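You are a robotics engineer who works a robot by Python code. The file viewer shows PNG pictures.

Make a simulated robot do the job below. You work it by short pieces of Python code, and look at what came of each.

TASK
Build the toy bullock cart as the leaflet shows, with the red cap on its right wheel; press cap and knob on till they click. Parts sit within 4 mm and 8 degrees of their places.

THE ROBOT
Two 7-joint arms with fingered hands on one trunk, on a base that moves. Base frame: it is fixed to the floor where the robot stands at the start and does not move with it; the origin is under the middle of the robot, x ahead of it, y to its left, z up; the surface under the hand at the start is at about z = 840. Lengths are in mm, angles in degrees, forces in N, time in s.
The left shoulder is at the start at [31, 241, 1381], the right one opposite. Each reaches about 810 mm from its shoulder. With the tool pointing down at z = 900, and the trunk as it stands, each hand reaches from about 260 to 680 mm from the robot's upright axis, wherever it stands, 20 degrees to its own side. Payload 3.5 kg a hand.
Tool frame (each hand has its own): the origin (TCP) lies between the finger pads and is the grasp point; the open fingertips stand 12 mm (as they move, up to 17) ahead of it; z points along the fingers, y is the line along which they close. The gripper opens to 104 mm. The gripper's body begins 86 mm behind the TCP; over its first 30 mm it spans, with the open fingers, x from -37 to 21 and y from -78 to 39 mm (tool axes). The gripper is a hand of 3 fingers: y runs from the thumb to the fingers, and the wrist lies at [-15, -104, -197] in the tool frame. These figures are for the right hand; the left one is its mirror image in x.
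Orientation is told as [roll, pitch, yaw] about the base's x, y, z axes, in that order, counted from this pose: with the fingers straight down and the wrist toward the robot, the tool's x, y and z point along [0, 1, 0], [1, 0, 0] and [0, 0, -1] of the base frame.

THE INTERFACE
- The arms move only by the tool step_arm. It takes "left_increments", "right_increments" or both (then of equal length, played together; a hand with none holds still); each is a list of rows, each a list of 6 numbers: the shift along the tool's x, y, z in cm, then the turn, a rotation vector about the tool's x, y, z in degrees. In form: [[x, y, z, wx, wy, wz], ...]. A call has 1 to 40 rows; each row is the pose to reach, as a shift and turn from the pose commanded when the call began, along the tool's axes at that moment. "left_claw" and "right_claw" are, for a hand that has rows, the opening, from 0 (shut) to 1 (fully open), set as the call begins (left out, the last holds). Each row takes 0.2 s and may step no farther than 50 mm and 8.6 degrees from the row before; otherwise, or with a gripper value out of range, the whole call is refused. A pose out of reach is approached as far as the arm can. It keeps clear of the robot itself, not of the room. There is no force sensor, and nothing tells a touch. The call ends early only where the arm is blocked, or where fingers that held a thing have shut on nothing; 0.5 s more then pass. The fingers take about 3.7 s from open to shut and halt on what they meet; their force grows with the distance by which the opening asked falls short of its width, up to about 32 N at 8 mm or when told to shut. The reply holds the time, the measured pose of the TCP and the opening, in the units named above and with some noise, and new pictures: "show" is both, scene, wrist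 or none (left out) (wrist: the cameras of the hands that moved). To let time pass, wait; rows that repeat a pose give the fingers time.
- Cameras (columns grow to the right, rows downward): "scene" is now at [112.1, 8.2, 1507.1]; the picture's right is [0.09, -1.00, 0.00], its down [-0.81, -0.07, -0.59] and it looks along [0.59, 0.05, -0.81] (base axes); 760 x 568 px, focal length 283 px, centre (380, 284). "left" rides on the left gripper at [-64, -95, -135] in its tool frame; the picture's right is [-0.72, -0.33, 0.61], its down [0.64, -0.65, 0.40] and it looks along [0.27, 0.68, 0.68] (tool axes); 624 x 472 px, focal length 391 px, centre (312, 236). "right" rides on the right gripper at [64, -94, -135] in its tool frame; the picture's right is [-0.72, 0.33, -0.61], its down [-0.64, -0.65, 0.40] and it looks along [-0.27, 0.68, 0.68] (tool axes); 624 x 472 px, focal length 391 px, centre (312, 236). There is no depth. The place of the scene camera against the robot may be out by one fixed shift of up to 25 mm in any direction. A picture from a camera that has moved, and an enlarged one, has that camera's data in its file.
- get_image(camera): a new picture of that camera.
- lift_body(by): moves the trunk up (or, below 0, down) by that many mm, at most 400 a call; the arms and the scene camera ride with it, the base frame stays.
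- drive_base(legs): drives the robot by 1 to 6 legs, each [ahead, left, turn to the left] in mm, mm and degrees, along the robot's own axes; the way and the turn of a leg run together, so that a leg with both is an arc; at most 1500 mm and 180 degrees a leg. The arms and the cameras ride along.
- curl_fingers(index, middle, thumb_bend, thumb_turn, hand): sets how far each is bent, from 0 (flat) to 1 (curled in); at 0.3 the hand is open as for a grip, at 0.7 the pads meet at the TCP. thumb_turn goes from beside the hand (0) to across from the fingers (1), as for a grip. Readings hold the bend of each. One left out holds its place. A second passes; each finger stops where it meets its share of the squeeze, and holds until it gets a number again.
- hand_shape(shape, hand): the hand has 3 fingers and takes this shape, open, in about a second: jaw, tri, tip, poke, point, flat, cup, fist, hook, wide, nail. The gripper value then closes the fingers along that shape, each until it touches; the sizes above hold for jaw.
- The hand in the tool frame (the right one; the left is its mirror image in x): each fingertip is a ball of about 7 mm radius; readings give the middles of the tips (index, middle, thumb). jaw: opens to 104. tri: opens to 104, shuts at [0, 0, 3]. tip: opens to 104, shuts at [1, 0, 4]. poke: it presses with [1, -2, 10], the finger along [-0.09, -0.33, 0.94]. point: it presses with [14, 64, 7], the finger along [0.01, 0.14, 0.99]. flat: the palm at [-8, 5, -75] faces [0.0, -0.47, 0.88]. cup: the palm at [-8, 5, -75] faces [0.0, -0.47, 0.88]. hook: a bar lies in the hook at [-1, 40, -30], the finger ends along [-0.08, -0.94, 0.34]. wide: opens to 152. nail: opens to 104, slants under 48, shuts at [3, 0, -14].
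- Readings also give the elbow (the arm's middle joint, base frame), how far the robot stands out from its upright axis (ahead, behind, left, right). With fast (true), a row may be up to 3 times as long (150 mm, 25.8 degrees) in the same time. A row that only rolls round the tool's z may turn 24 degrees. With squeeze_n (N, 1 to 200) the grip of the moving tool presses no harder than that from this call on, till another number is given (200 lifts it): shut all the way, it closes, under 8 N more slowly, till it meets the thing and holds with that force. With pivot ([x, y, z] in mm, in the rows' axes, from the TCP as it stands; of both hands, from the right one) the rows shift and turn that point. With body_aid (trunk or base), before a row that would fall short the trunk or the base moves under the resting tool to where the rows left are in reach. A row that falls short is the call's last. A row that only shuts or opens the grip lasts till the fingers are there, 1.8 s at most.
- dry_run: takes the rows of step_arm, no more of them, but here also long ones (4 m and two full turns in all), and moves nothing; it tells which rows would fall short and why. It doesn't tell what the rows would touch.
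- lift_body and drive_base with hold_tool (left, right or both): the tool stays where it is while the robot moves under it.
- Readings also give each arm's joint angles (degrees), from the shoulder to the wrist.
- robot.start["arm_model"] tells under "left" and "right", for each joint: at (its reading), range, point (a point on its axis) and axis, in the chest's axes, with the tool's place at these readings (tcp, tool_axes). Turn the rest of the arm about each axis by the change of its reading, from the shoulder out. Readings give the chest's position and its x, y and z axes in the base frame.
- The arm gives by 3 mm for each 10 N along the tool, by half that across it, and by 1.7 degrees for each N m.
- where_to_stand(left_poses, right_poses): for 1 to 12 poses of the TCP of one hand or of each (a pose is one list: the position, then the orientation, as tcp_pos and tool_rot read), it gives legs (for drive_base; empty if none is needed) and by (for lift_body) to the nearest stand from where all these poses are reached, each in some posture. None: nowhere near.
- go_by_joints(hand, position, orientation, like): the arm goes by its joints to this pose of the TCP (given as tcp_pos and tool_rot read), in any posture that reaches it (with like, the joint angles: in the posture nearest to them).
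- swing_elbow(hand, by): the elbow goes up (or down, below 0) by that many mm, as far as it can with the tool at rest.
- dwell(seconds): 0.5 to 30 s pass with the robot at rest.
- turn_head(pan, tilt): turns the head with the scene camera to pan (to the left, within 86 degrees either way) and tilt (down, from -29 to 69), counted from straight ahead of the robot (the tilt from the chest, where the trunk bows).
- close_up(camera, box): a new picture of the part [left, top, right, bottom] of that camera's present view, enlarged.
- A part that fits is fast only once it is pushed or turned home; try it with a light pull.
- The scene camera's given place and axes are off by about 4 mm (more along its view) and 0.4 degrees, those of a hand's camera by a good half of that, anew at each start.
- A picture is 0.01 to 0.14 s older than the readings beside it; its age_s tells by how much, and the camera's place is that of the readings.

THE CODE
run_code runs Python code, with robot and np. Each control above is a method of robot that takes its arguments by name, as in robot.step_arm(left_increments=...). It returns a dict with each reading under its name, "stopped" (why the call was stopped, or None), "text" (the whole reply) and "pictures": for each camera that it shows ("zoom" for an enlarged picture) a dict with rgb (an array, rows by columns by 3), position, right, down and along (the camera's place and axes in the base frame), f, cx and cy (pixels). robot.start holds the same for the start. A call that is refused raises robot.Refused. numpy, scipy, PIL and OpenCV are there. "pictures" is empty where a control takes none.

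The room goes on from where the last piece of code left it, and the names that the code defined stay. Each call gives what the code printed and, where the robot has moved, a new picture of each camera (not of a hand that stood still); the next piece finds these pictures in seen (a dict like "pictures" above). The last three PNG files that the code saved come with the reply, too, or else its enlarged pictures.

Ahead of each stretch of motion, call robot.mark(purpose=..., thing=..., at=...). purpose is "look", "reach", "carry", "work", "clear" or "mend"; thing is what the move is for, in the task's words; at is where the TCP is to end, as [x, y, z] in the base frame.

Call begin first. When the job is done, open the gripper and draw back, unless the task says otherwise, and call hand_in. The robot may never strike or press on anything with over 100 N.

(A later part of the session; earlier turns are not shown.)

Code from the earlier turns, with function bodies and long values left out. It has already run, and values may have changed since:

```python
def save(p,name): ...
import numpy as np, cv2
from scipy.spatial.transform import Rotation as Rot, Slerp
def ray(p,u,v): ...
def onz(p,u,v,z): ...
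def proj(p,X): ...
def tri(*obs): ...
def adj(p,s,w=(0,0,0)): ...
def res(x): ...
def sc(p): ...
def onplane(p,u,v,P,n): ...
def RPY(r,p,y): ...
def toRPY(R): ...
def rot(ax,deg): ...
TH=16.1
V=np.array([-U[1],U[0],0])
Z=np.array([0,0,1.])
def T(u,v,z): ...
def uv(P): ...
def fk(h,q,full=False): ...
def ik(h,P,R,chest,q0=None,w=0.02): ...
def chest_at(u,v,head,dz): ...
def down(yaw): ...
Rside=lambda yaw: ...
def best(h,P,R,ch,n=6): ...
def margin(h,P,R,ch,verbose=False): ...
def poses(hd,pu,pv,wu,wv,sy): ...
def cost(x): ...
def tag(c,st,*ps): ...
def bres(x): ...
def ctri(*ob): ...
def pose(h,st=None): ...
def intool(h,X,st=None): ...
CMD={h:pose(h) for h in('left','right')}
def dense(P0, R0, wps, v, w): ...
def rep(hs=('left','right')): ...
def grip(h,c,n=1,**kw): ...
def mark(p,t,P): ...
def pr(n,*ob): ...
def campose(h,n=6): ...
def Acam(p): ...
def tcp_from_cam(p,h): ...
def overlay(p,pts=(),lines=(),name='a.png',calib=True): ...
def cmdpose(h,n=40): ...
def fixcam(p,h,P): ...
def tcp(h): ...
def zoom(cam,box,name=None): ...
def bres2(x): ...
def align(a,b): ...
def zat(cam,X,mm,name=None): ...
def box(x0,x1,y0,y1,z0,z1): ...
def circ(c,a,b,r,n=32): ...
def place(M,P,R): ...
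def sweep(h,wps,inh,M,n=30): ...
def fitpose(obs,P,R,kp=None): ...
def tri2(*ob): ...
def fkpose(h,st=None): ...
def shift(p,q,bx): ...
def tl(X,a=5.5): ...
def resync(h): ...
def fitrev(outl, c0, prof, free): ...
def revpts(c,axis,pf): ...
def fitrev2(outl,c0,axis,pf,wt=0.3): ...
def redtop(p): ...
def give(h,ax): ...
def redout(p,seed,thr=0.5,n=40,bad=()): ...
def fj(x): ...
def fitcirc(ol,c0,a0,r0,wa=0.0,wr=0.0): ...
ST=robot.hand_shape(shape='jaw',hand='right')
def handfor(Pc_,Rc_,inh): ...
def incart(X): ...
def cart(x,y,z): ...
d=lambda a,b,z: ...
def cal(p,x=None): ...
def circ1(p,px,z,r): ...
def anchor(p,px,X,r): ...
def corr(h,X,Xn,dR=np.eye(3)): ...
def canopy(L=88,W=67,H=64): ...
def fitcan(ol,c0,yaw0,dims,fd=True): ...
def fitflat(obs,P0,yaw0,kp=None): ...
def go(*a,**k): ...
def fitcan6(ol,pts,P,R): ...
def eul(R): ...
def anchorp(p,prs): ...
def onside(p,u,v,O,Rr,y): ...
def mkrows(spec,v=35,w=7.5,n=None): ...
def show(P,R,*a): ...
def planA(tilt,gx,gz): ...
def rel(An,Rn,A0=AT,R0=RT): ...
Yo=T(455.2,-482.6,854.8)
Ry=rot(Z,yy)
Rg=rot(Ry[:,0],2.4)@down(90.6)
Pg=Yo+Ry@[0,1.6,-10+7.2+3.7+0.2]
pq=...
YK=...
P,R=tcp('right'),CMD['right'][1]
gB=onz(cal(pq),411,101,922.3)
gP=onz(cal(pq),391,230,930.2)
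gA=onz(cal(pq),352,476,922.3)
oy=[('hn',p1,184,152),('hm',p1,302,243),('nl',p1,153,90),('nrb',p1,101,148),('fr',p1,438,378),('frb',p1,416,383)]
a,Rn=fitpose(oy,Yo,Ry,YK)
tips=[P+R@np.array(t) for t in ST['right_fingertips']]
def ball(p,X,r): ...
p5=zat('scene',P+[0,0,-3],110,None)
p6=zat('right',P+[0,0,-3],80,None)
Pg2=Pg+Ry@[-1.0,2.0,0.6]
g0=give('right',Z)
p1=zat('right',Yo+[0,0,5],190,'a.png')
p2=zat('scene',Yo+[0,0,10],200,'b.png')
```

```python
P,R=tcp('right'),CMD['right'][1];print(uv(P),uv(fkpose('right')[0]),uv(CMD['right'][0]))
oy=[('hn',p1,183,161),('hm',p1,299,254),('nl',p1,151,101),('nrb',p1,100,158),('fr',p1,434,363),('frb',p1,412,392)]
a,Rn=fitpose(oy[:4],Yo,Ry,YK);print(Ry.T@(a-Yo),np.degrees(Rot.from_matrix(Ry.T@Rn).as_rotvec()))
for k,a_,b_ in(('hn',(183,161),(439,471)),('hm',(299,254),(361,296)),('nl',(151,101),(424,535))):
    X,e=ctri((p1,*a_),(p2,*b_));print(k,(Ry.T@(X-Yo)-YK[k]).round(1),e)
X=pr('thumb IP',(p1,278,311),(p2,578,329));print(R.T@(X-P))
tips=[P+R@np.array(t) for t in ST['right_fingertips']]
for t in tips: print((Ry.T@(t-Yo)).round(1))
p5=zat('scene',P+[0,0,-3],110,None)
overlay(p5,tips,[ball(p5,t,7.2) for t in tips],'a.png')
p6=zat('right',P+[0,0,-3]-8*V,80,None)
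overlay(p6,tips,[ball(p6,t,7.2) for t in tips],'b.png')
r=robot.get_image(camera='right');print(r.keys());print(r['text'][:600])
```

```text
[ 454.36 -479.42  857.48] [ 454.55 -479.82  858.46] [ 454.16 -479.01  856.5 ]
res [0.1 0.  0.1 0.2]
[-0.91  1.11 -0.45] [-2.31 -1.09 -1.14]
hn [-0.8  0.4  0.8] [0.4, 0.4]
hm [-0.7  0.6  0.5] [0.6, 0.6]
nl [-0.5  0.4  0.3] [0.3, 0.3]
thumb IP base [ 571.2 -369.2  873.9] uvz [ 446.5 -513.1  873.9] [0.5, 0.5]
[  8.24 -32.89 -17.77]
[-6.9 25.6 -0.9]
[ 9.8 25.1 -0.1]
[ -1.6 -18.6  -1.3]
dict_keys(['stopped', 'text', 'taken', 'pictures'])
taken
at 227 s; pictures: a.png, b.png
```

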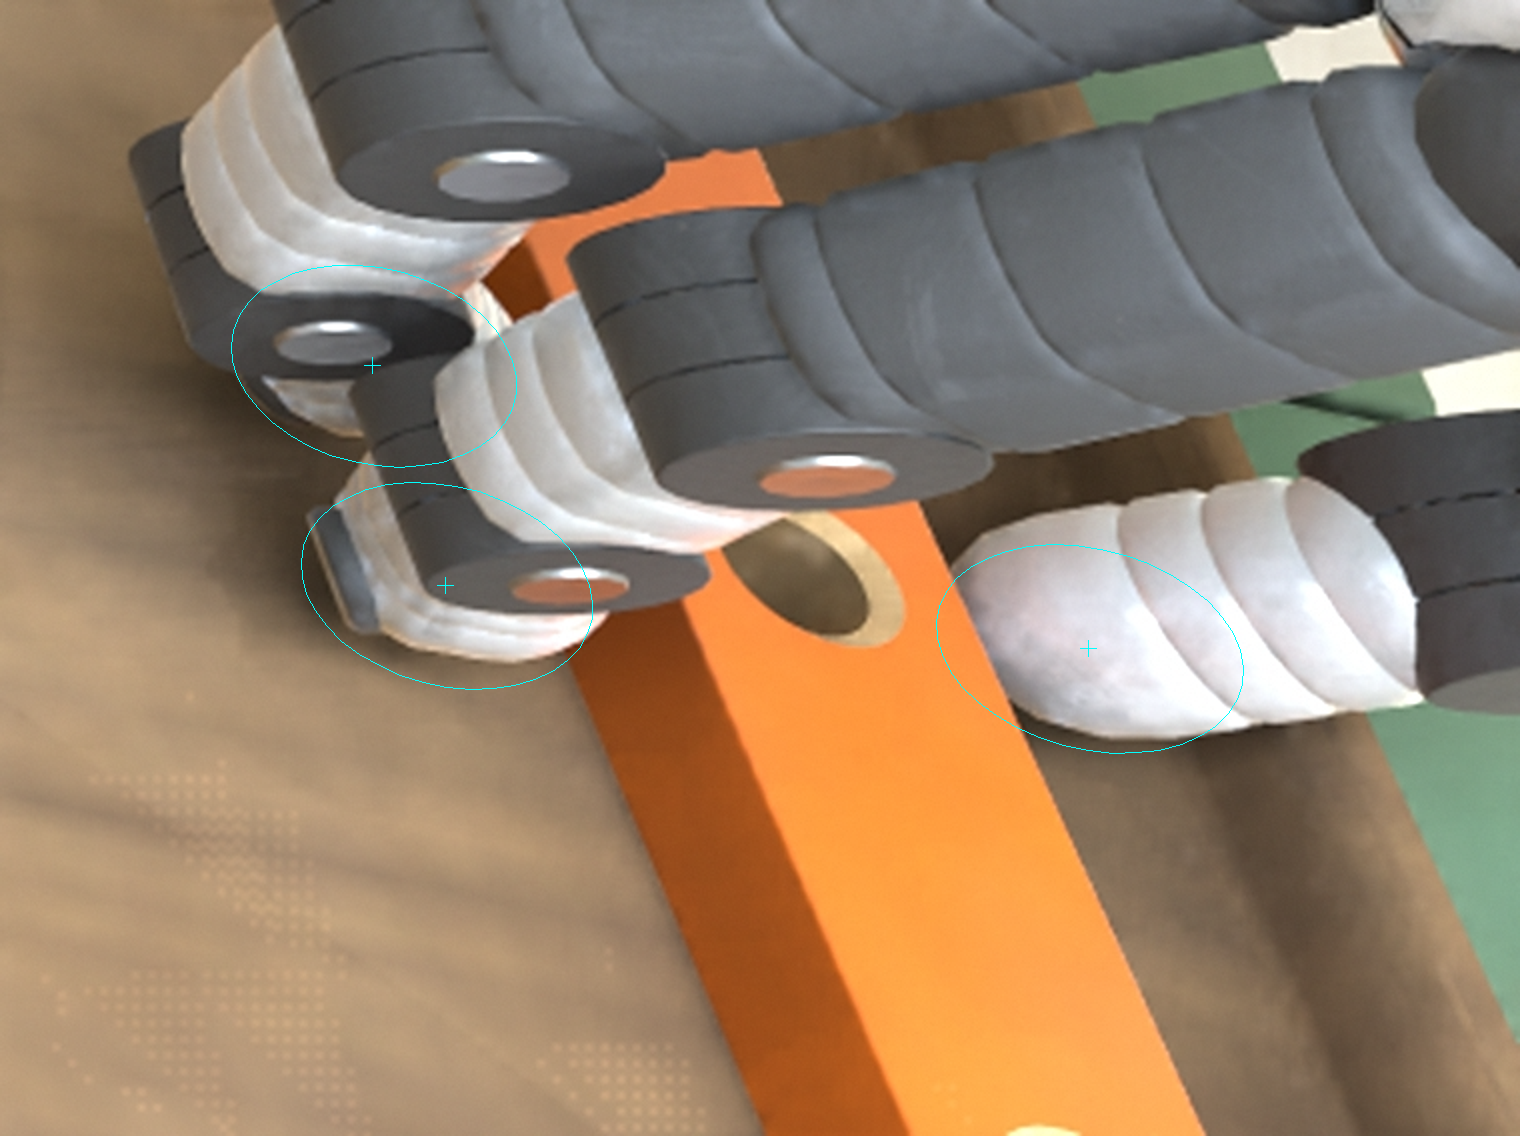

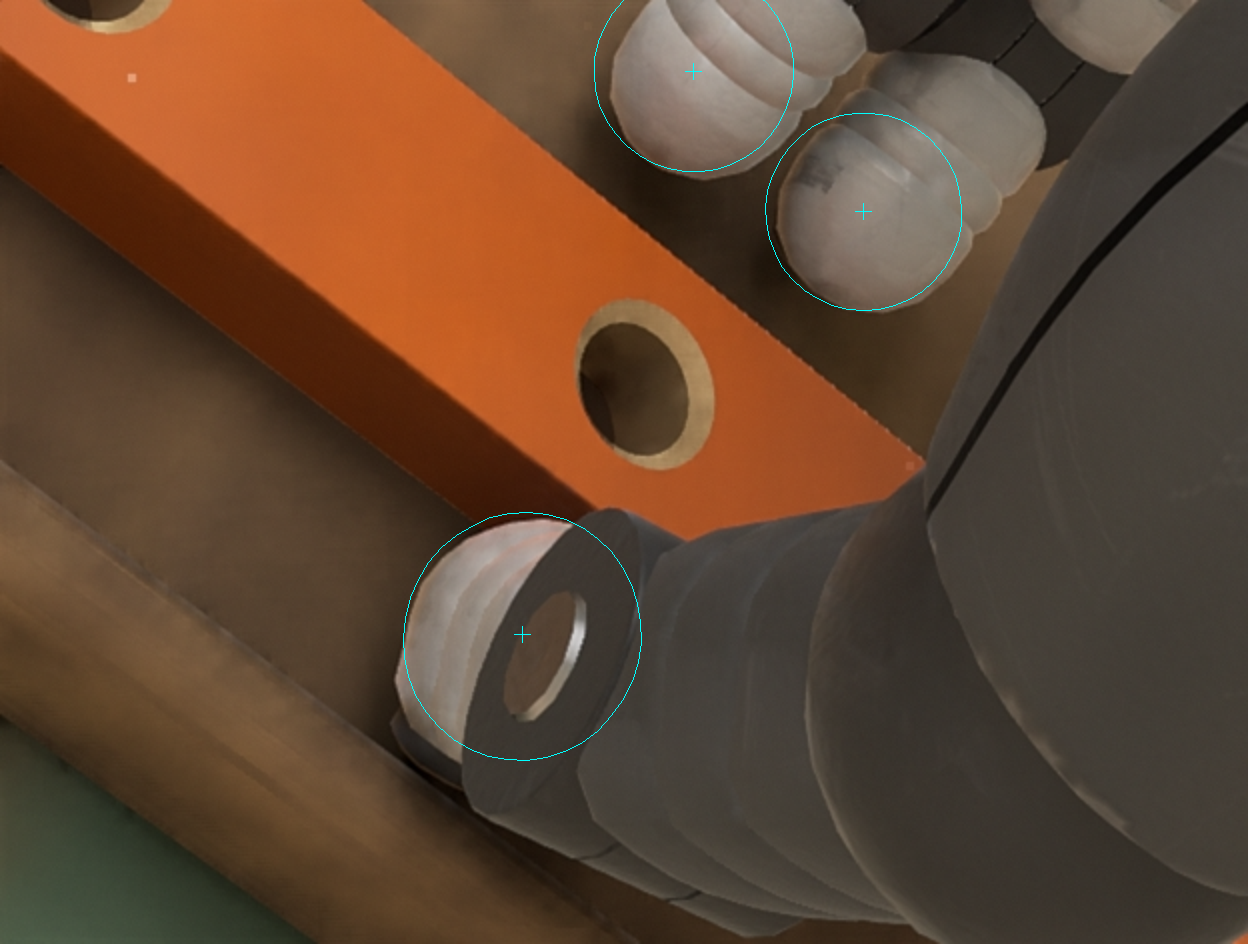

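```python
grip('right',0.0,squeeze_n=12)
print(give('right',Z))
p1=zat('right',Yo+[0,0,5],190,'a.png')
p2=zat('scene',Yo+[0,0,10],200,'b.png')
```

```text
t 228.3 stopped None
right uvz [ 453.9 -478.3  858.9] rpy_t [ 0.  -2.3 90.4] err [-0.3  0.7  2.4] [-0.1 -0.  -0.2] gap 14.4 
   tips [[6.5, 12.5, 4.5], [-11.3, 13.1, 3.8], [0.0, -18.3, 2.5]] q [78.9, 76.4, -108.9, 57.8, 146.5, -74.5, -122.0] elbow [ 247. -503. 1193.]
["right joints allow a turn about the tool's z of: [70.0, -80.0]"]
2.3
at 228 s; pictures: scene, right, a.png, b.png
```

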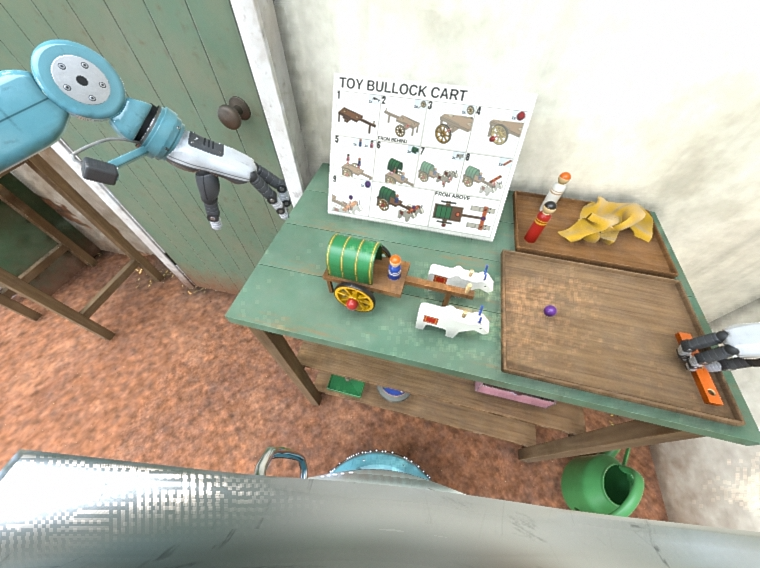

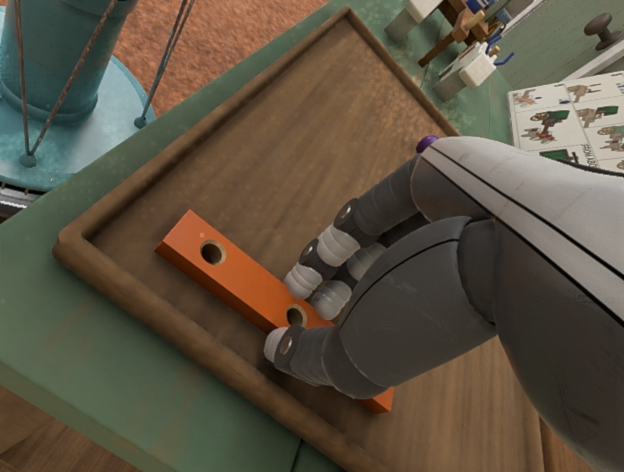

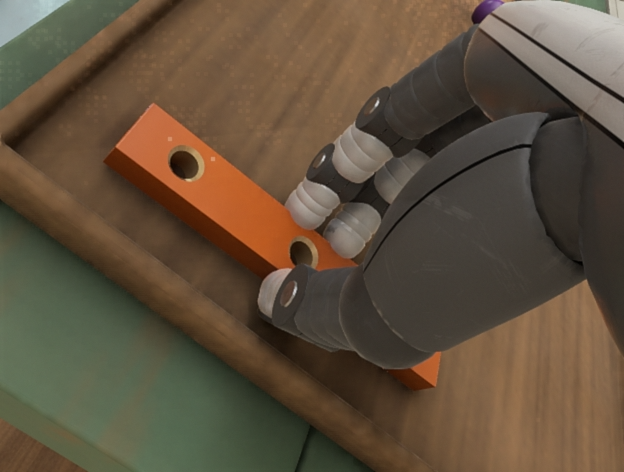

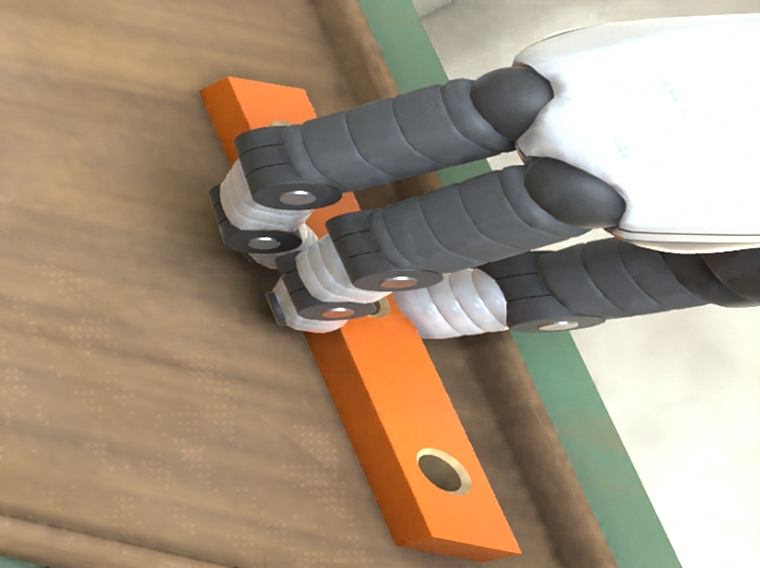

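```python
pg1=p1
P,R=CMD['right']
mark('carry','yoke',T(480,-63,945))
go(right=[(P+[0,0,12],R,6),(P+T(0,6,34),R,12)])
P,R=tcp('right'),CMD['right'][1];Yh=P+T(0,-3,-3)
p1=zat('right',Yh+[0,0,5],190,'a.png')
p2=zat('scene',Yh+[0,0,5],200,'b.png')
print(give('right',Z))
```

```text
t 229.7 stopped None
right uvz [ 453.9 -472.6  890.1] rpy_t [ 0.  -2.5 90.6] err [-0.2  0.4 -0.4] [0.1 0.  0. ] gap 14.4 
   tips [[6.5, 12.5, 4.5], [-11.3, 13.1, 3.8], [0.0, -18.3, 2.5]] q [83.3, 80.6, -106.5, 64.6, 141.5, -76.0, -115.9] elbow [ 225. -511. 1203.]
["right joints allow a turn about the tool's z of: [70.0, -80.0]"]
-0.4
at 230 s; pictures: scene, right, a.png, b.png
```

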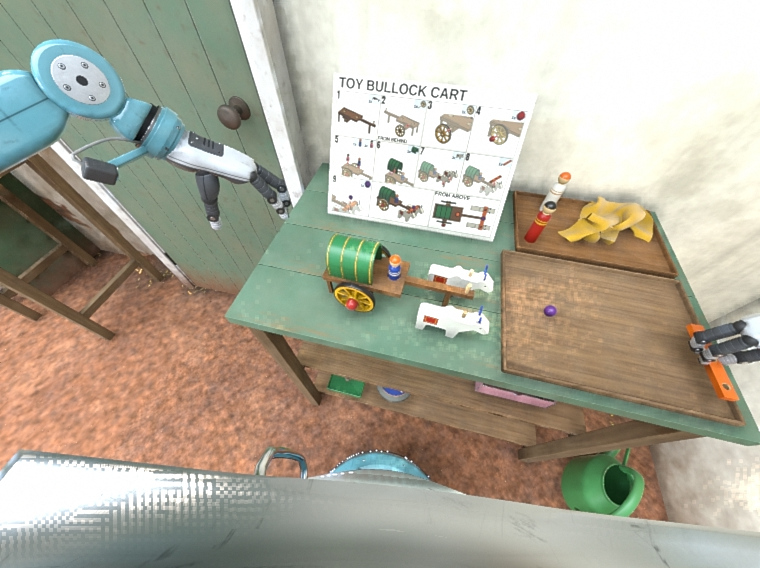

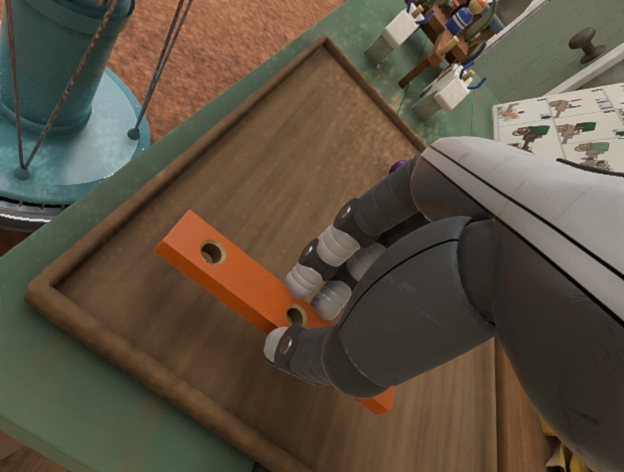

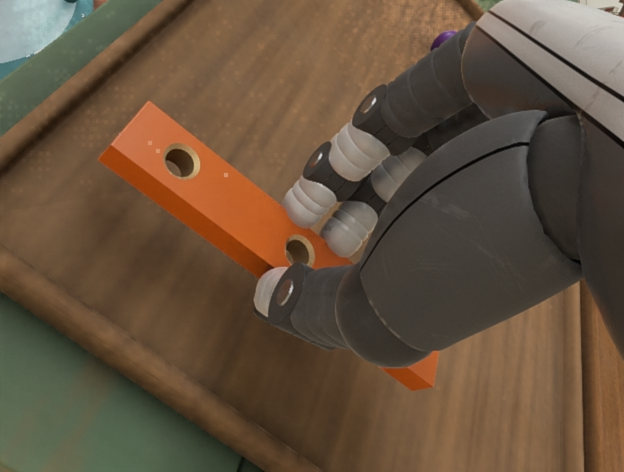

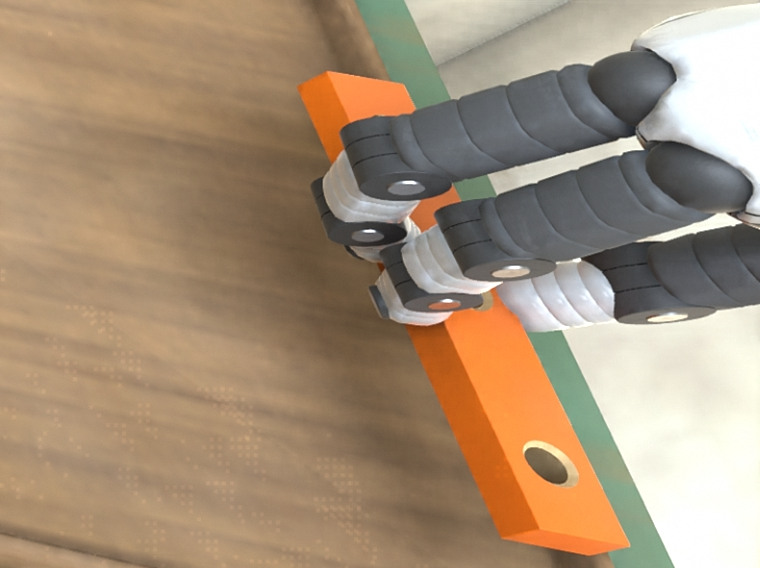

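```python
for k in ('nl','fl','nlb','flb'): YK[k][1]=9.9
for k in ('nr','fr','nrb','frb'): YK[k][1]=-9.9
oy=[('hn',p1,182,161),('hm',p1,300,252),('nl',p1,150,100),('nrb',p1,99,157),('frb',p1,413,391),('flb',p1,434,386)][:5]
os_=[('hn',p2,551,464),('nl',p2,536,529),('nr',p2,631,546),('nlb',p2,502,539),('nrb',p2,591,555),('fl',p2,327,71),('fr',p2,404,85),('flb',p2,297,88)]
a,Rn=fitpose(oy+os_,Yh,Ry,YK);print(uv(a),np.degrees(Rot.from_matrix(Ry.T@Rn).as_rotvec()))
yH=(R.T@(a-P),R.T@Rn);print(yH[0])
dY=(gB-gA)*[1,1,0];dY/=np.linalg.norm(dY);yY=np.degrees(np.arctan2(dY[1],dY[0]));RY=rot(Z,yY);MID=(gA+gB)/2*[1,1,0];print(yY-TH,uv(MID))
def yk(xy,zb): return handfor(xy*[1,1,0]+[0,0,zb+10],RY,yH)
Ph,Rh=yk(gP,933.5);show(Ph,Rh)
carry=[(T(460,-400,935),R),(T(470,-250,962),Rh),(Ph+T(-4,-55,17),Rh),(Ph+T(-1,-12,14),Rh,22),(Ph+T(0,0,7),Rh,12),(Ph,Rh,7)]
r=go(right=carry+[yk(MID,908)],dry=True)
if 'every row is in reach' in r['text']:
    mark('carry','yoke',yk(MID,908)[0])
    go(right=carry)
    Yh=gP*[1,1,0]+[0,0,943.5]
    p1=zat('right',Yh-[0,0,10],190,'a.png')
    p2=zat('scene',Yh-[0,0,10],190,'b.png')
    p3=zat('right',Yh-[0,0,12]-28*dY,95,'c.png')
```

```text
res [0.5 0.1 0.6 0.6 0.6 0.2 0.5 0.1 0.3 0.2 0.2 0.5 0.4]
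[ 453.65 -474.83  888.16] [-1.3  -0.24  0.43]
[ 0.15 -2.36  2.01]
-4.216681795813582 [473.66 -65.95   0.  ]
[480.2 -62.9 945.7] [ 0.2 -3.7 85.3] z [ 0.    0.06 -1.  ] y [0.08 0.99 0.06] ()
17 rows: every row is in reach
right fingertips at the last pose, as now bent (base frame): [[464.0, 82.0, 918.0], [481.0, 86.0, 918.0], [476.0, 53.0, 917.0]]
t 233.3 stopped None
right uvz [479.6 -62.3 946.4] rpy_t [ 0.4 -3.8 85. ] err [-0.5  0.7  0.7] [ 0.1  0.1 -0.3] gap 14.4 
   tips [[6.5, 12.5, 4.5], [-11.3, 13.1, 3.8], [0.0, -18.3, 2.5]] q [98.1, 50.1, -110.4, 109.1, 106.1, -34.2, -31.2] elbow [ 359. -417. 1224.]
["right joints allow a turn about the tool's z of: [10.0, -160.0]"]
at 233 s; pictures: scene, right, a.png, b.png, c.png
```

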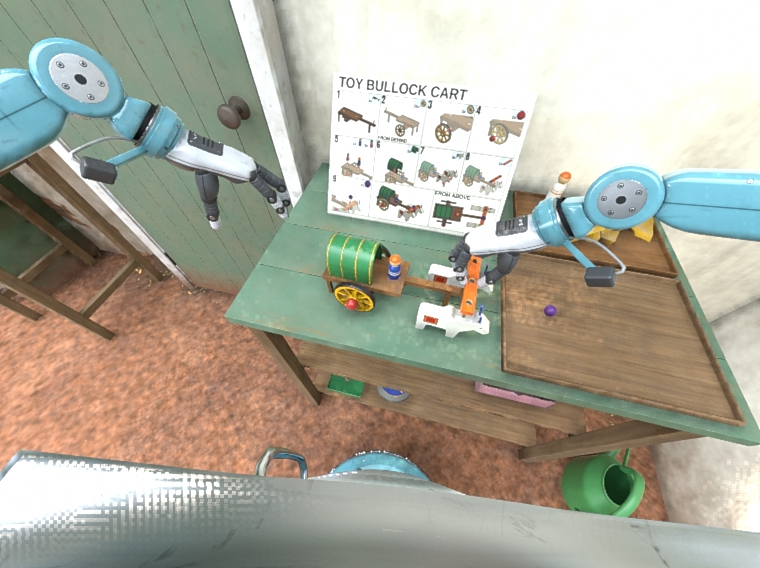

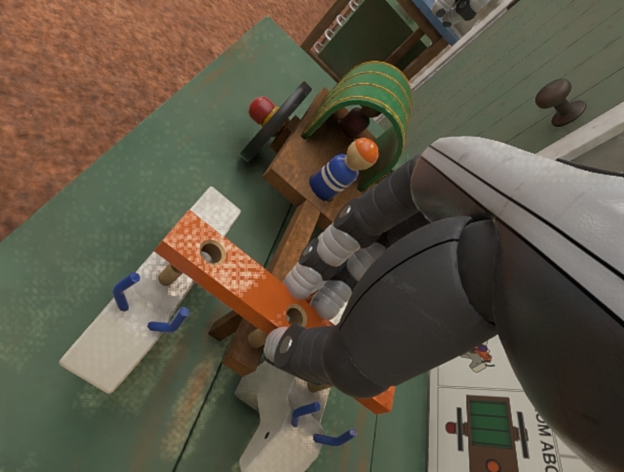

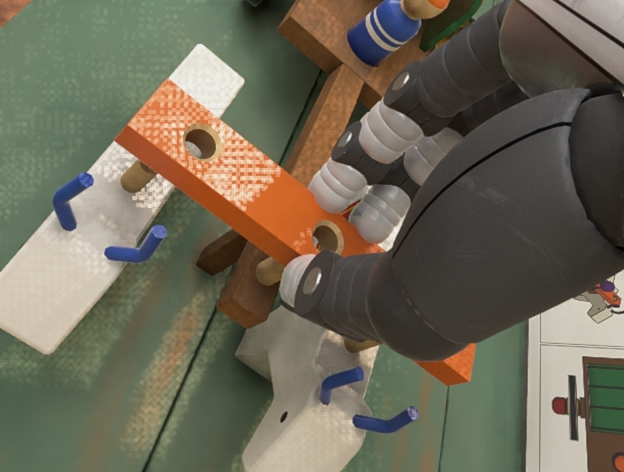

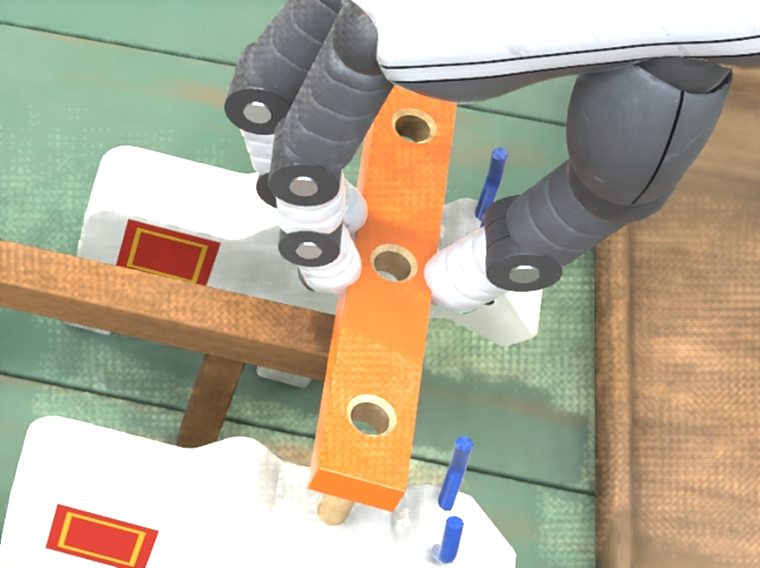

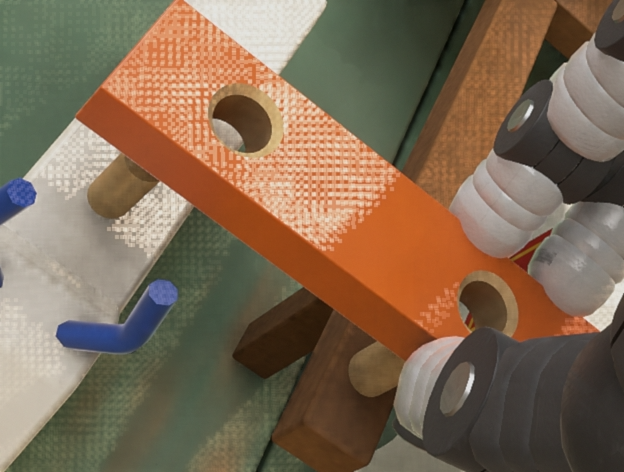

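```python
HBL=onz(cal(pq),548,54,934.3);HBR=onz(cal(pq),536,137,934.3);HAL=onz(cal(pq),503,427,934.3);HAR=onz(cal(pq),491,530,934.3)
for H in(HBL,HBR,HAL,HAR): print((RY.T@(H-MID)).round(1))
anchorp(p2,[(HBL,499,154),(HAL,463,444),(HAR,454,524)])
anchorp(p1,[(HBL,413,412),(HBR,360,373),(HAL,160,232),(HAR,86,180)]);p3['bias']=p1['bias']
print(proj(cal(p3),HAL),proj(cal(p3),HAR),proj(cal(p3),gP*[1,1,0]+[0,0,907.3]),proj(cal(p3),gA*[1,1,0]+[0,0,908]))
oy=[('hn',p1,202,143),('hm',p1,328,239),('nl',p1,168,79),('nrb',p1,115,139),('frb',p1,448,386),('hn',p3,246,120),('nr',p3,102,88),('nrb',p3,76,117)]
os_=[('hn',p2,371,415),('hm',p2,394,263),('hf',p2,414,126),('nl',p2,317,469),('nr',p2,405,490),('nlb',p2,308,488),('nrb',p2,393,510)]
def yrel(a,Rn):
    print('rot',np.degrees(Rot.from_matrix(RY.T@Rn).as_rotvec()).round(1))
    for nm,x,g in(('A',-46,gA),('P',0,gP),('B',46,gB)): print(nm,(RY.T@(a+Rn@[x,0,-10]-g)).round(1),end='  ')
    print()
for o in(oy,os_,oy+os_):
    a,Rn=fitpose(o,Yh,RY,YK);yrel(a,Rn)
```

```text
[ 56.7 -23.2 934.3]
[ 34.4 -22.8 934.3]
[-35.6 -23.2 934.3]
[-58.  -23.2 934.3]
scene bias [-0.1 -0.1 -0.2] [0.2, 0.1, 0.1]
right bias [-1.2 -0.7  0. ] [0.2, 0.2, 0.2, 0.2]
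[164.12 294.96] [ 19.69 193.47] [367.96 376.35] [113.17 197.13]
res [0.3 0.2 0.3 0.5 0.1 0.1 0.2 0.1]
rot [ 3.6 -1.2 -0.6]
A [5.9 2.6 9.5]  P [-0.8  0.8  2.5]  B [ 4.8  1.5 11.3]  
res [0.1 0.1 0.1 0.3 0.2 0.2 0.1]
rot [-0.5 -0.8  0.2]
A [10.5 -0.8  4.9]  P [ 3.9 -1.9 -2.3]  B [ 9.5 -0.5  6.2]  
res [0.5 0.3 0.4 0.6 0.3 0.3 0.3 0.2 0.  0.2 0.2 0.4 0.2 0.4 0.6]
rot [0.9 0.2 0.2]
A [ 5.5  0.5 11.8]  P [-1.1 -0.5  3.7]  B [ 4.5  0.9 11.4]
at 233 s; pictures: none, as the robot has not moved
```

```python
P,R=CMD['right']
d=RY@[1.0,0.3,0]
go(right=[(P+d+[0,0,-2],R,2),(P+d+[0,0,-9.4],R,2.5)])
print(give('right',Z))
Yh=gP*[1,1,0]+[0,0,934.5]
p1=zat('right',Yh-[0,0,10],190,'a.png')
p2=zat('scene',Yh-[0,0,10],190,'b.png')
p3=zat('right',Yh-[0,0,12]-28*dY,95,'c.png')
```

```text
t 234.7 stopped None
right uvz [481.  -62.5 936.9] rpy_t [ 0.5 -3.8 85. ] err [-0.2  0.2  0.6] [ 0.1  0.2 -0.3] gap 14.4 
   tips [[6.5, 12.5, 4.5], [-11.3, 13.1, 3.8], [0.0, -18.3, 2.5]] q [96.7, 49.6, -110.4, 108.1, 105.9, -33.5, -32.0] elbow [ 362. -409. 1223.]
["right joints allow a turn about the tool's z of: [10.0, -160.0]"]
1.0
at 235 s; pictures: scene, right, a.png, b.png, c.png
```

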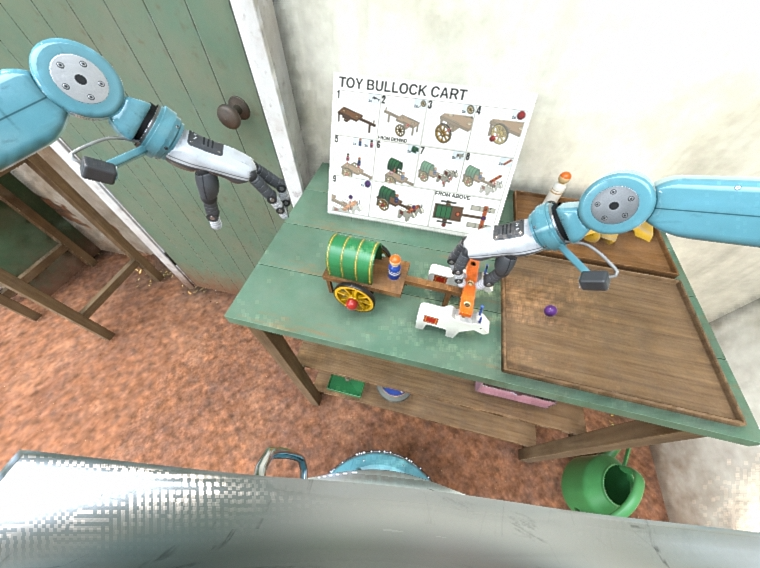

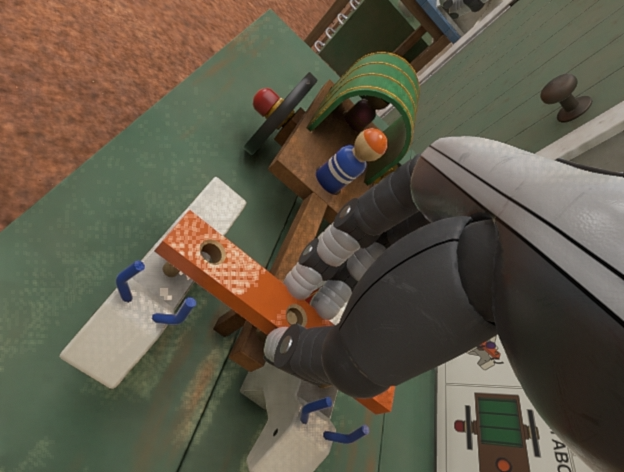

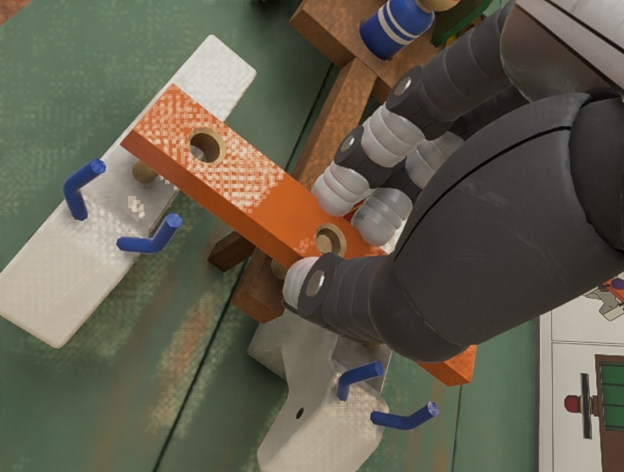

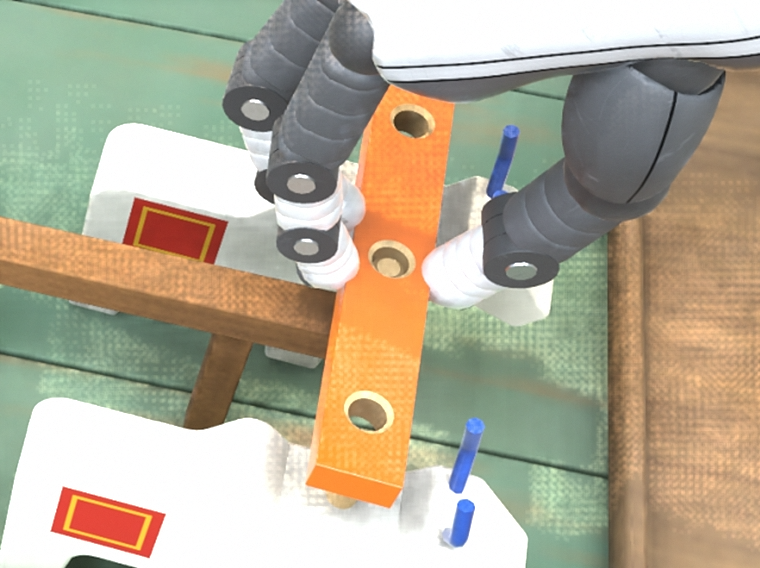

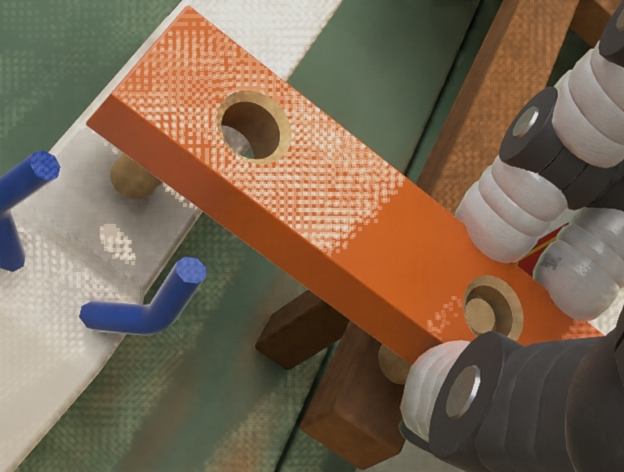

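```python
anchorp(p2,[(HBL,511,132),(HAL,475,426),(HAR,465,507)])
anchorp(p1,[(HBL,434,409),(HBR,379,368),(HAL,173,220),(HAR,99,166)]);p3['bias']=p1['bias']
oy=[('hn',p1,207,146),('hm',p1,331,241),('nl',p1,173,83),('nrb',p1,121,143),('frb',p1,448,387),('hn',p3,253,127),('nr',p3,111,95),('nrb',p3,86,123),('nl',p3,188,5)]
os_=[('hn',p2,369,411),('hm',p2,391,259),('hf',p2,412,122),('nl',p2,315,465),('nr',p2,403,486),('nlb',p2,306,485),('nrb',p2,391,507)]
a,Rn=fitpose(oy+os_,Yh,RY,YK);yrel(a,Rn)
d=(MID-(a+Rn@[0,0,-10]))*[1,1,0];print(RY.T@d)
if np.linalg.norm(d)<9:
    P,R=CMD['right']
    mark('work','yoke',P+d-[0,0,16])
    go(right=[(P+d,R,2.2)])
    Yh=MID+[0,0,934.5]
    p1=zat('right',Yh-[0,0,10],190,'a.png')
    p2=zat('scene',Yh-[0,0,10],190,'b.png')
    p3=zat('right',Yh-[0,0,12]-28*dY,95,'c.png')
```

```text
scene bias [-0.1  0.1  0.1] [0.2, 0.0, 0.1]
right bias [-0.5 -0.4  0.2] [0.1, 0.2, 0.5, 0.4]
res [0.3 0.5 0.3 0.7 0.3 0.5 0.4 0.2 0.3 0.2 0.1 0.3 0.3 0.3 0.2 0.4]
rot [1.  0.5 0.4]
A [7.1 1.2 2.4]  P [ 0.5  0.3 -5.9]  B [6.1 1.8 1.6]  
[-6.57 -1.5   0.  ]
t 236.0 stopped None
right uvz [475.1 -63.  936.2] rpy_t [ 0.4 -3.8 85. ] err [ 0.5  0.7 -0.1] [ 0.1  0.1 -0.3] gap 14.4 
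   tips [[6.5, 12.5, 4.5], [-11.3, 13.1, 3.8], [0.0, -18.3, 2.5]] q [97.1, 50.2, -111.0, 109.8, 104.2, -32.9, -30.2] elbow [ 356. -415. 1220.]
["right joints allow a turn about the tool's z of: [0.0, -160.0]"]
at 236 s; pictures: scene, right, a.png, b.png, c.png
```

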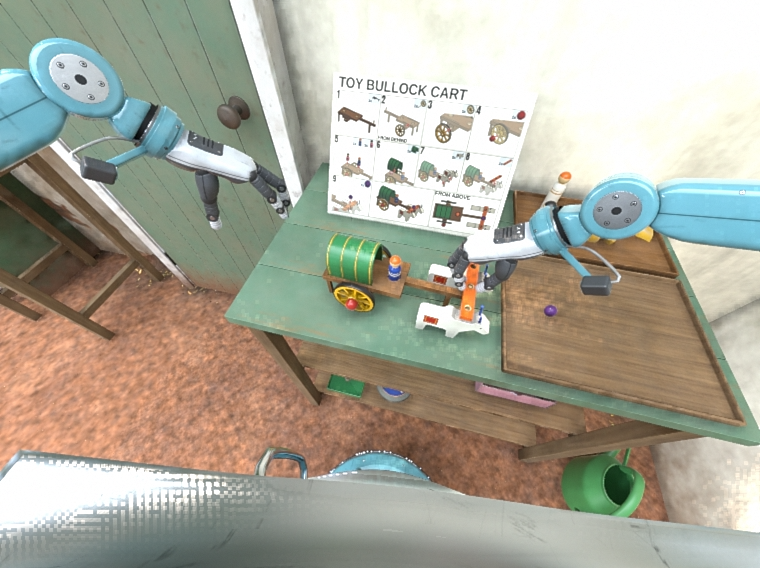

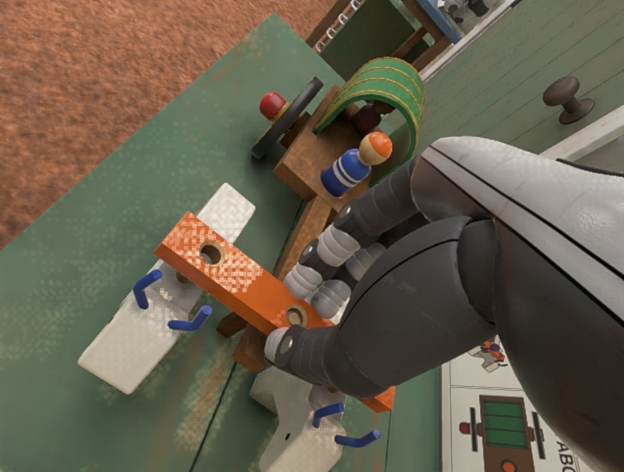

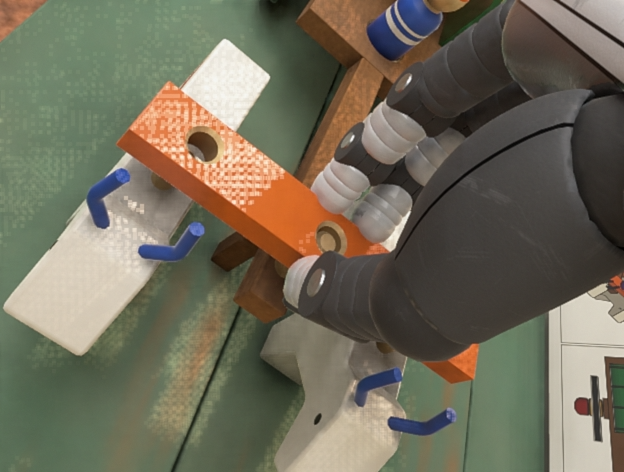

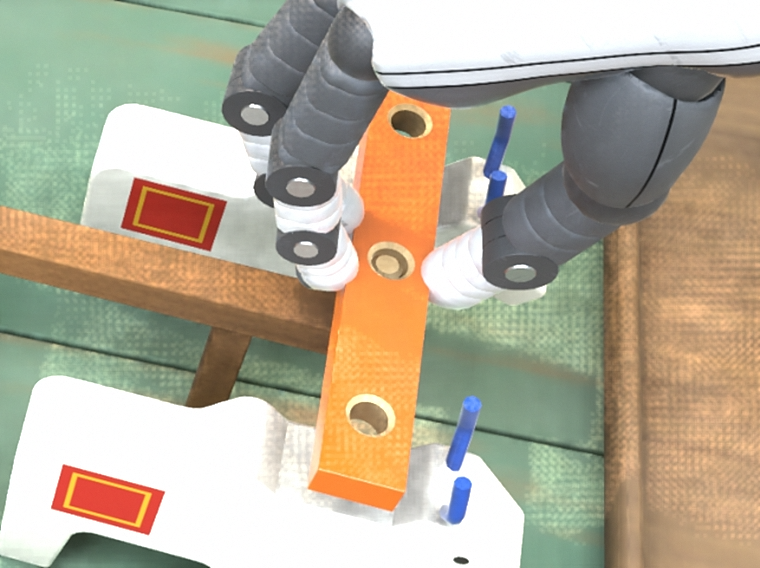

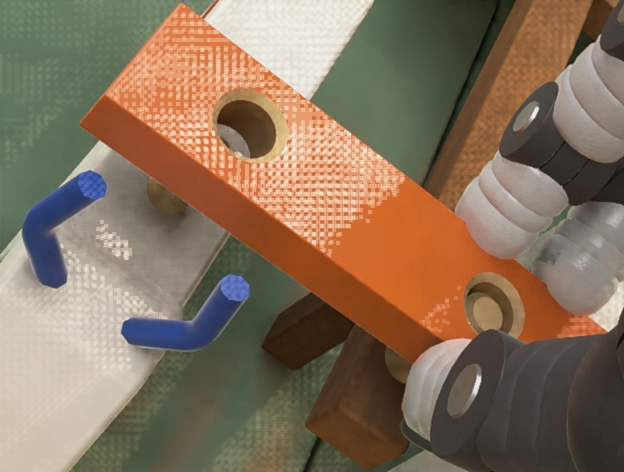

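```python
anchorp(p2,[(HBL,507,112),(HBR,498,177),(HAL,472,404),(HAR,462,485)])
anchorp(p1,[(HBL,451,415),(HBR,398,375),(HAL,197,230),(HAR,123,175)]);p3['bias']=p1['bias']
oy=[('hn',p1,205,144),('hm',p1,331,238),('nl',p1,169,81),('nrb',p1,117,144),('frb',p1,450,384),('hn',p3,251,125),('nr',p3,105,95),('nrb',p3,80,125),('nl',p3,181,3)]
os_=[('hn',p2,370,415),('hm',p2,391,261),('hf',p2,409,122),('nl',p2,318,469),('nr',p2,406,490),('nlb',p2,308,488),('nrb',p2,394,510)]
a,Rn=fitpose(oy+os_,Yh,RY,YK);yrel(a,Rn)
```

```text
scene bias [-0.  -0.  -0.2] [0.0, 0.1, 0.0, 0.1]
right bias [-0.8 -0.5 -0.6] [0.3, 0.3, 0.1, 0.4]
res [0.4 0.7 0.3 0.3 0.3 0.3 0.3 0.2 0.4 0.1 0.2 0.4 0.2 0.3 0.5 0.5]
rot [1.  0.4 1.1]
A [ 0.6 -0.7  2.2]  P [-6.  -1.  -6.1]  B [-0.5  1.1  1.5]
at 236 s; pictures: none, as the robot has not moved
```

```python
P1,R1=corr('right',a,a+RY@[0,-0.2,0],rot(Z,-1.1))
go(right=[(P1-[0,0,0.7],R1,1),(P1-[0,0,8],R1,2)])
g=give('right',Z);print(g)
if g<1.9:
    go(right=[(P1-[0,0,16.2],R1,2.8)]);print(give('right',Z))
Yh=MID+[0,0,CMD['right'][0][2]-2]
p1=zat('right',Yh-[0,0,10],190,'a.png')
p2=zat('scene',Yh-[0,0,10],190,'b.png')
p3=zat('right',Yh-[0,0,12]-28*dY,95,'c.png')
```

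```text
t 237.5 stopped None
right uvz [474.2 -63.1 929.4] rpy_t [ 0.4 -3.9 84.4] err [-0.4  0.9  1.1] [0.2 0.1 0.2] gap 14.4 
   tips [[6.5, 12.5, 4.5], [-11.3, 13.1, 3.8], [-1.0, -17.4, 2.6]] q [96.3, 50.2, -111.4, 109.7, 103.0, -31.8, -29.3] elbow [ 359. -416. 1220.]
["right joints allow a turn about the tool's z of: [0.0, -160.0]"]
1.9
at 238 s; pictures: scene, right, a.png, b.png, c.png
```

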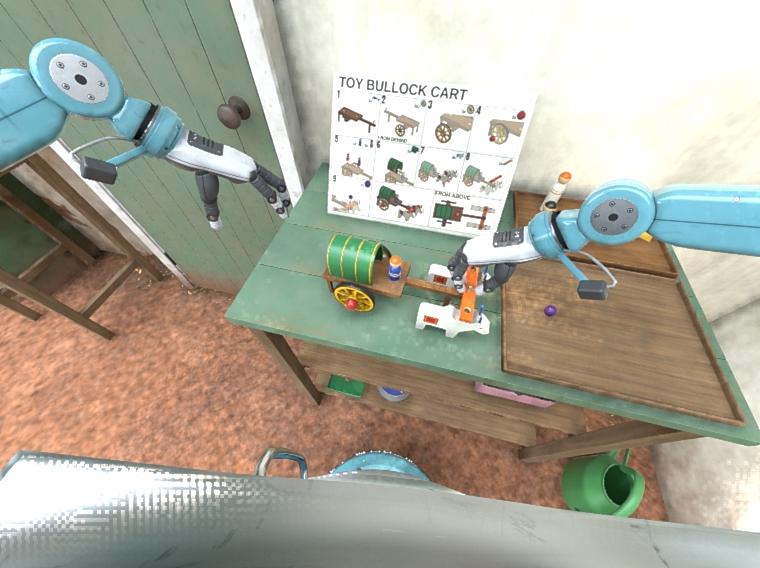

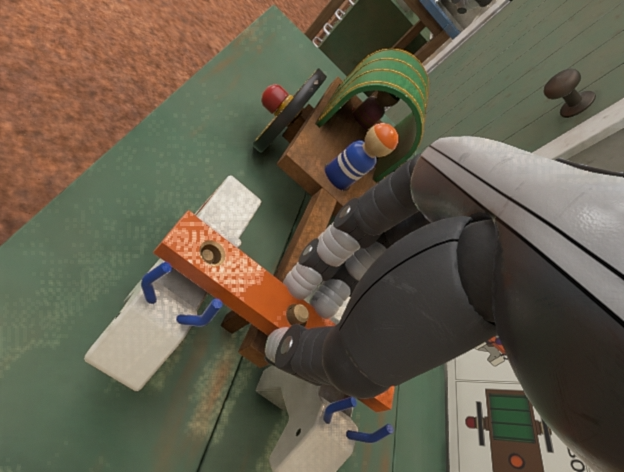

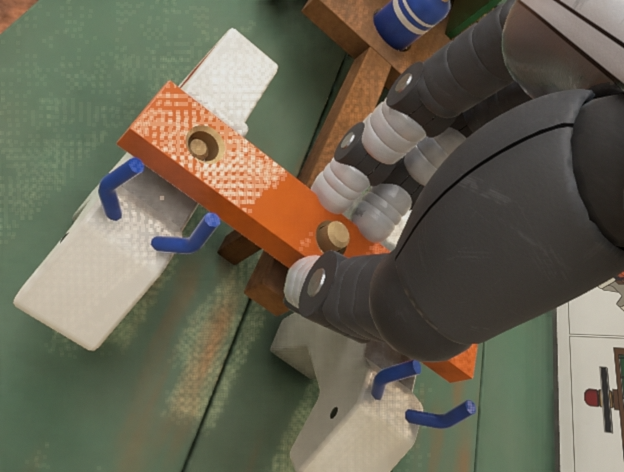

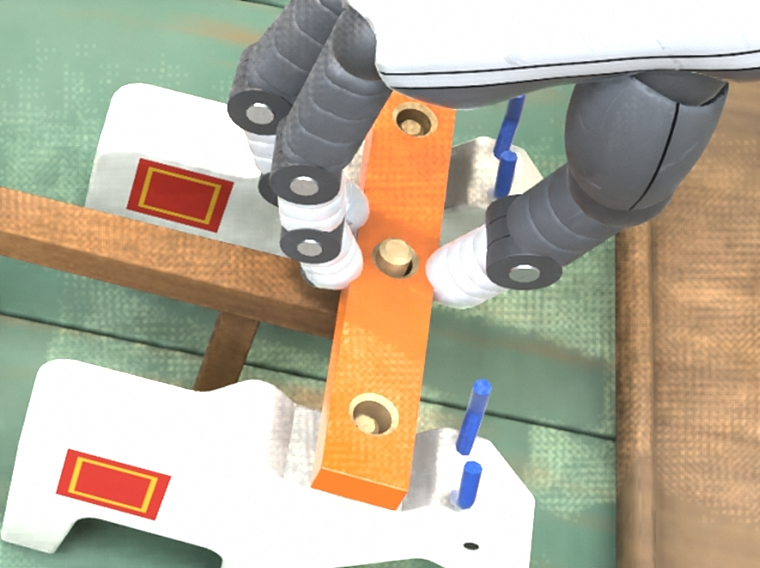

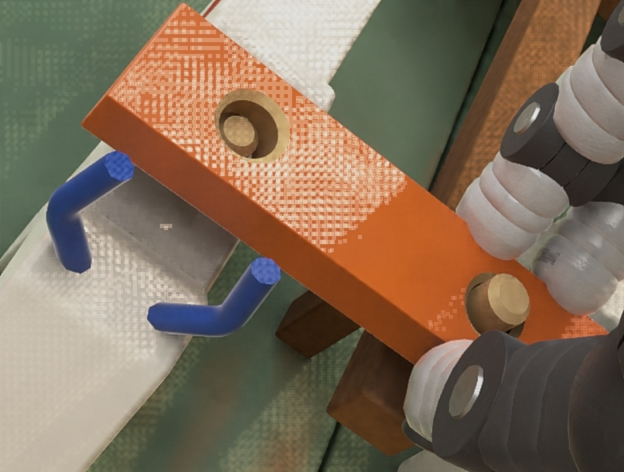

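```python
go(right=[(P1+RY@[0,-0.3,0]-[0,0,17],R1,2.5)]);print(give('right',Z))
Yh=MID+[0,0,917.5]
p1=zat('right',Yh-[0,0,10],190,'a.png')
p2=zat('scene',Yh-[0,0,10],190,'b.png')
p3=zat('right',Yh-[0,0,12]-28*dY,95,'c.png')
```

```text
t 238.7 stopped None
right uvz [473.5 -63.9 921.3] rpy_t [ 0.4 -3.9 84.4] err [-1.   0.3  2. ] [0.2 0.1 0.2] gap 13.8 
   tips [[7.1, 12.1, 4.0], [-11.3, 13.1, 3.8], [0.4, -16.4, 3.1]] q [95.1, 49.9, -111.6, 109.1, 102.4, -31.1, -29.7] elbow [ 357. -412. 1213.]
["right joints allow a turn about the tool's z of: [0.0, -160.0]"]
2.3
at 239 s; pictures: scene, right, a.png, b.png, c.png
```

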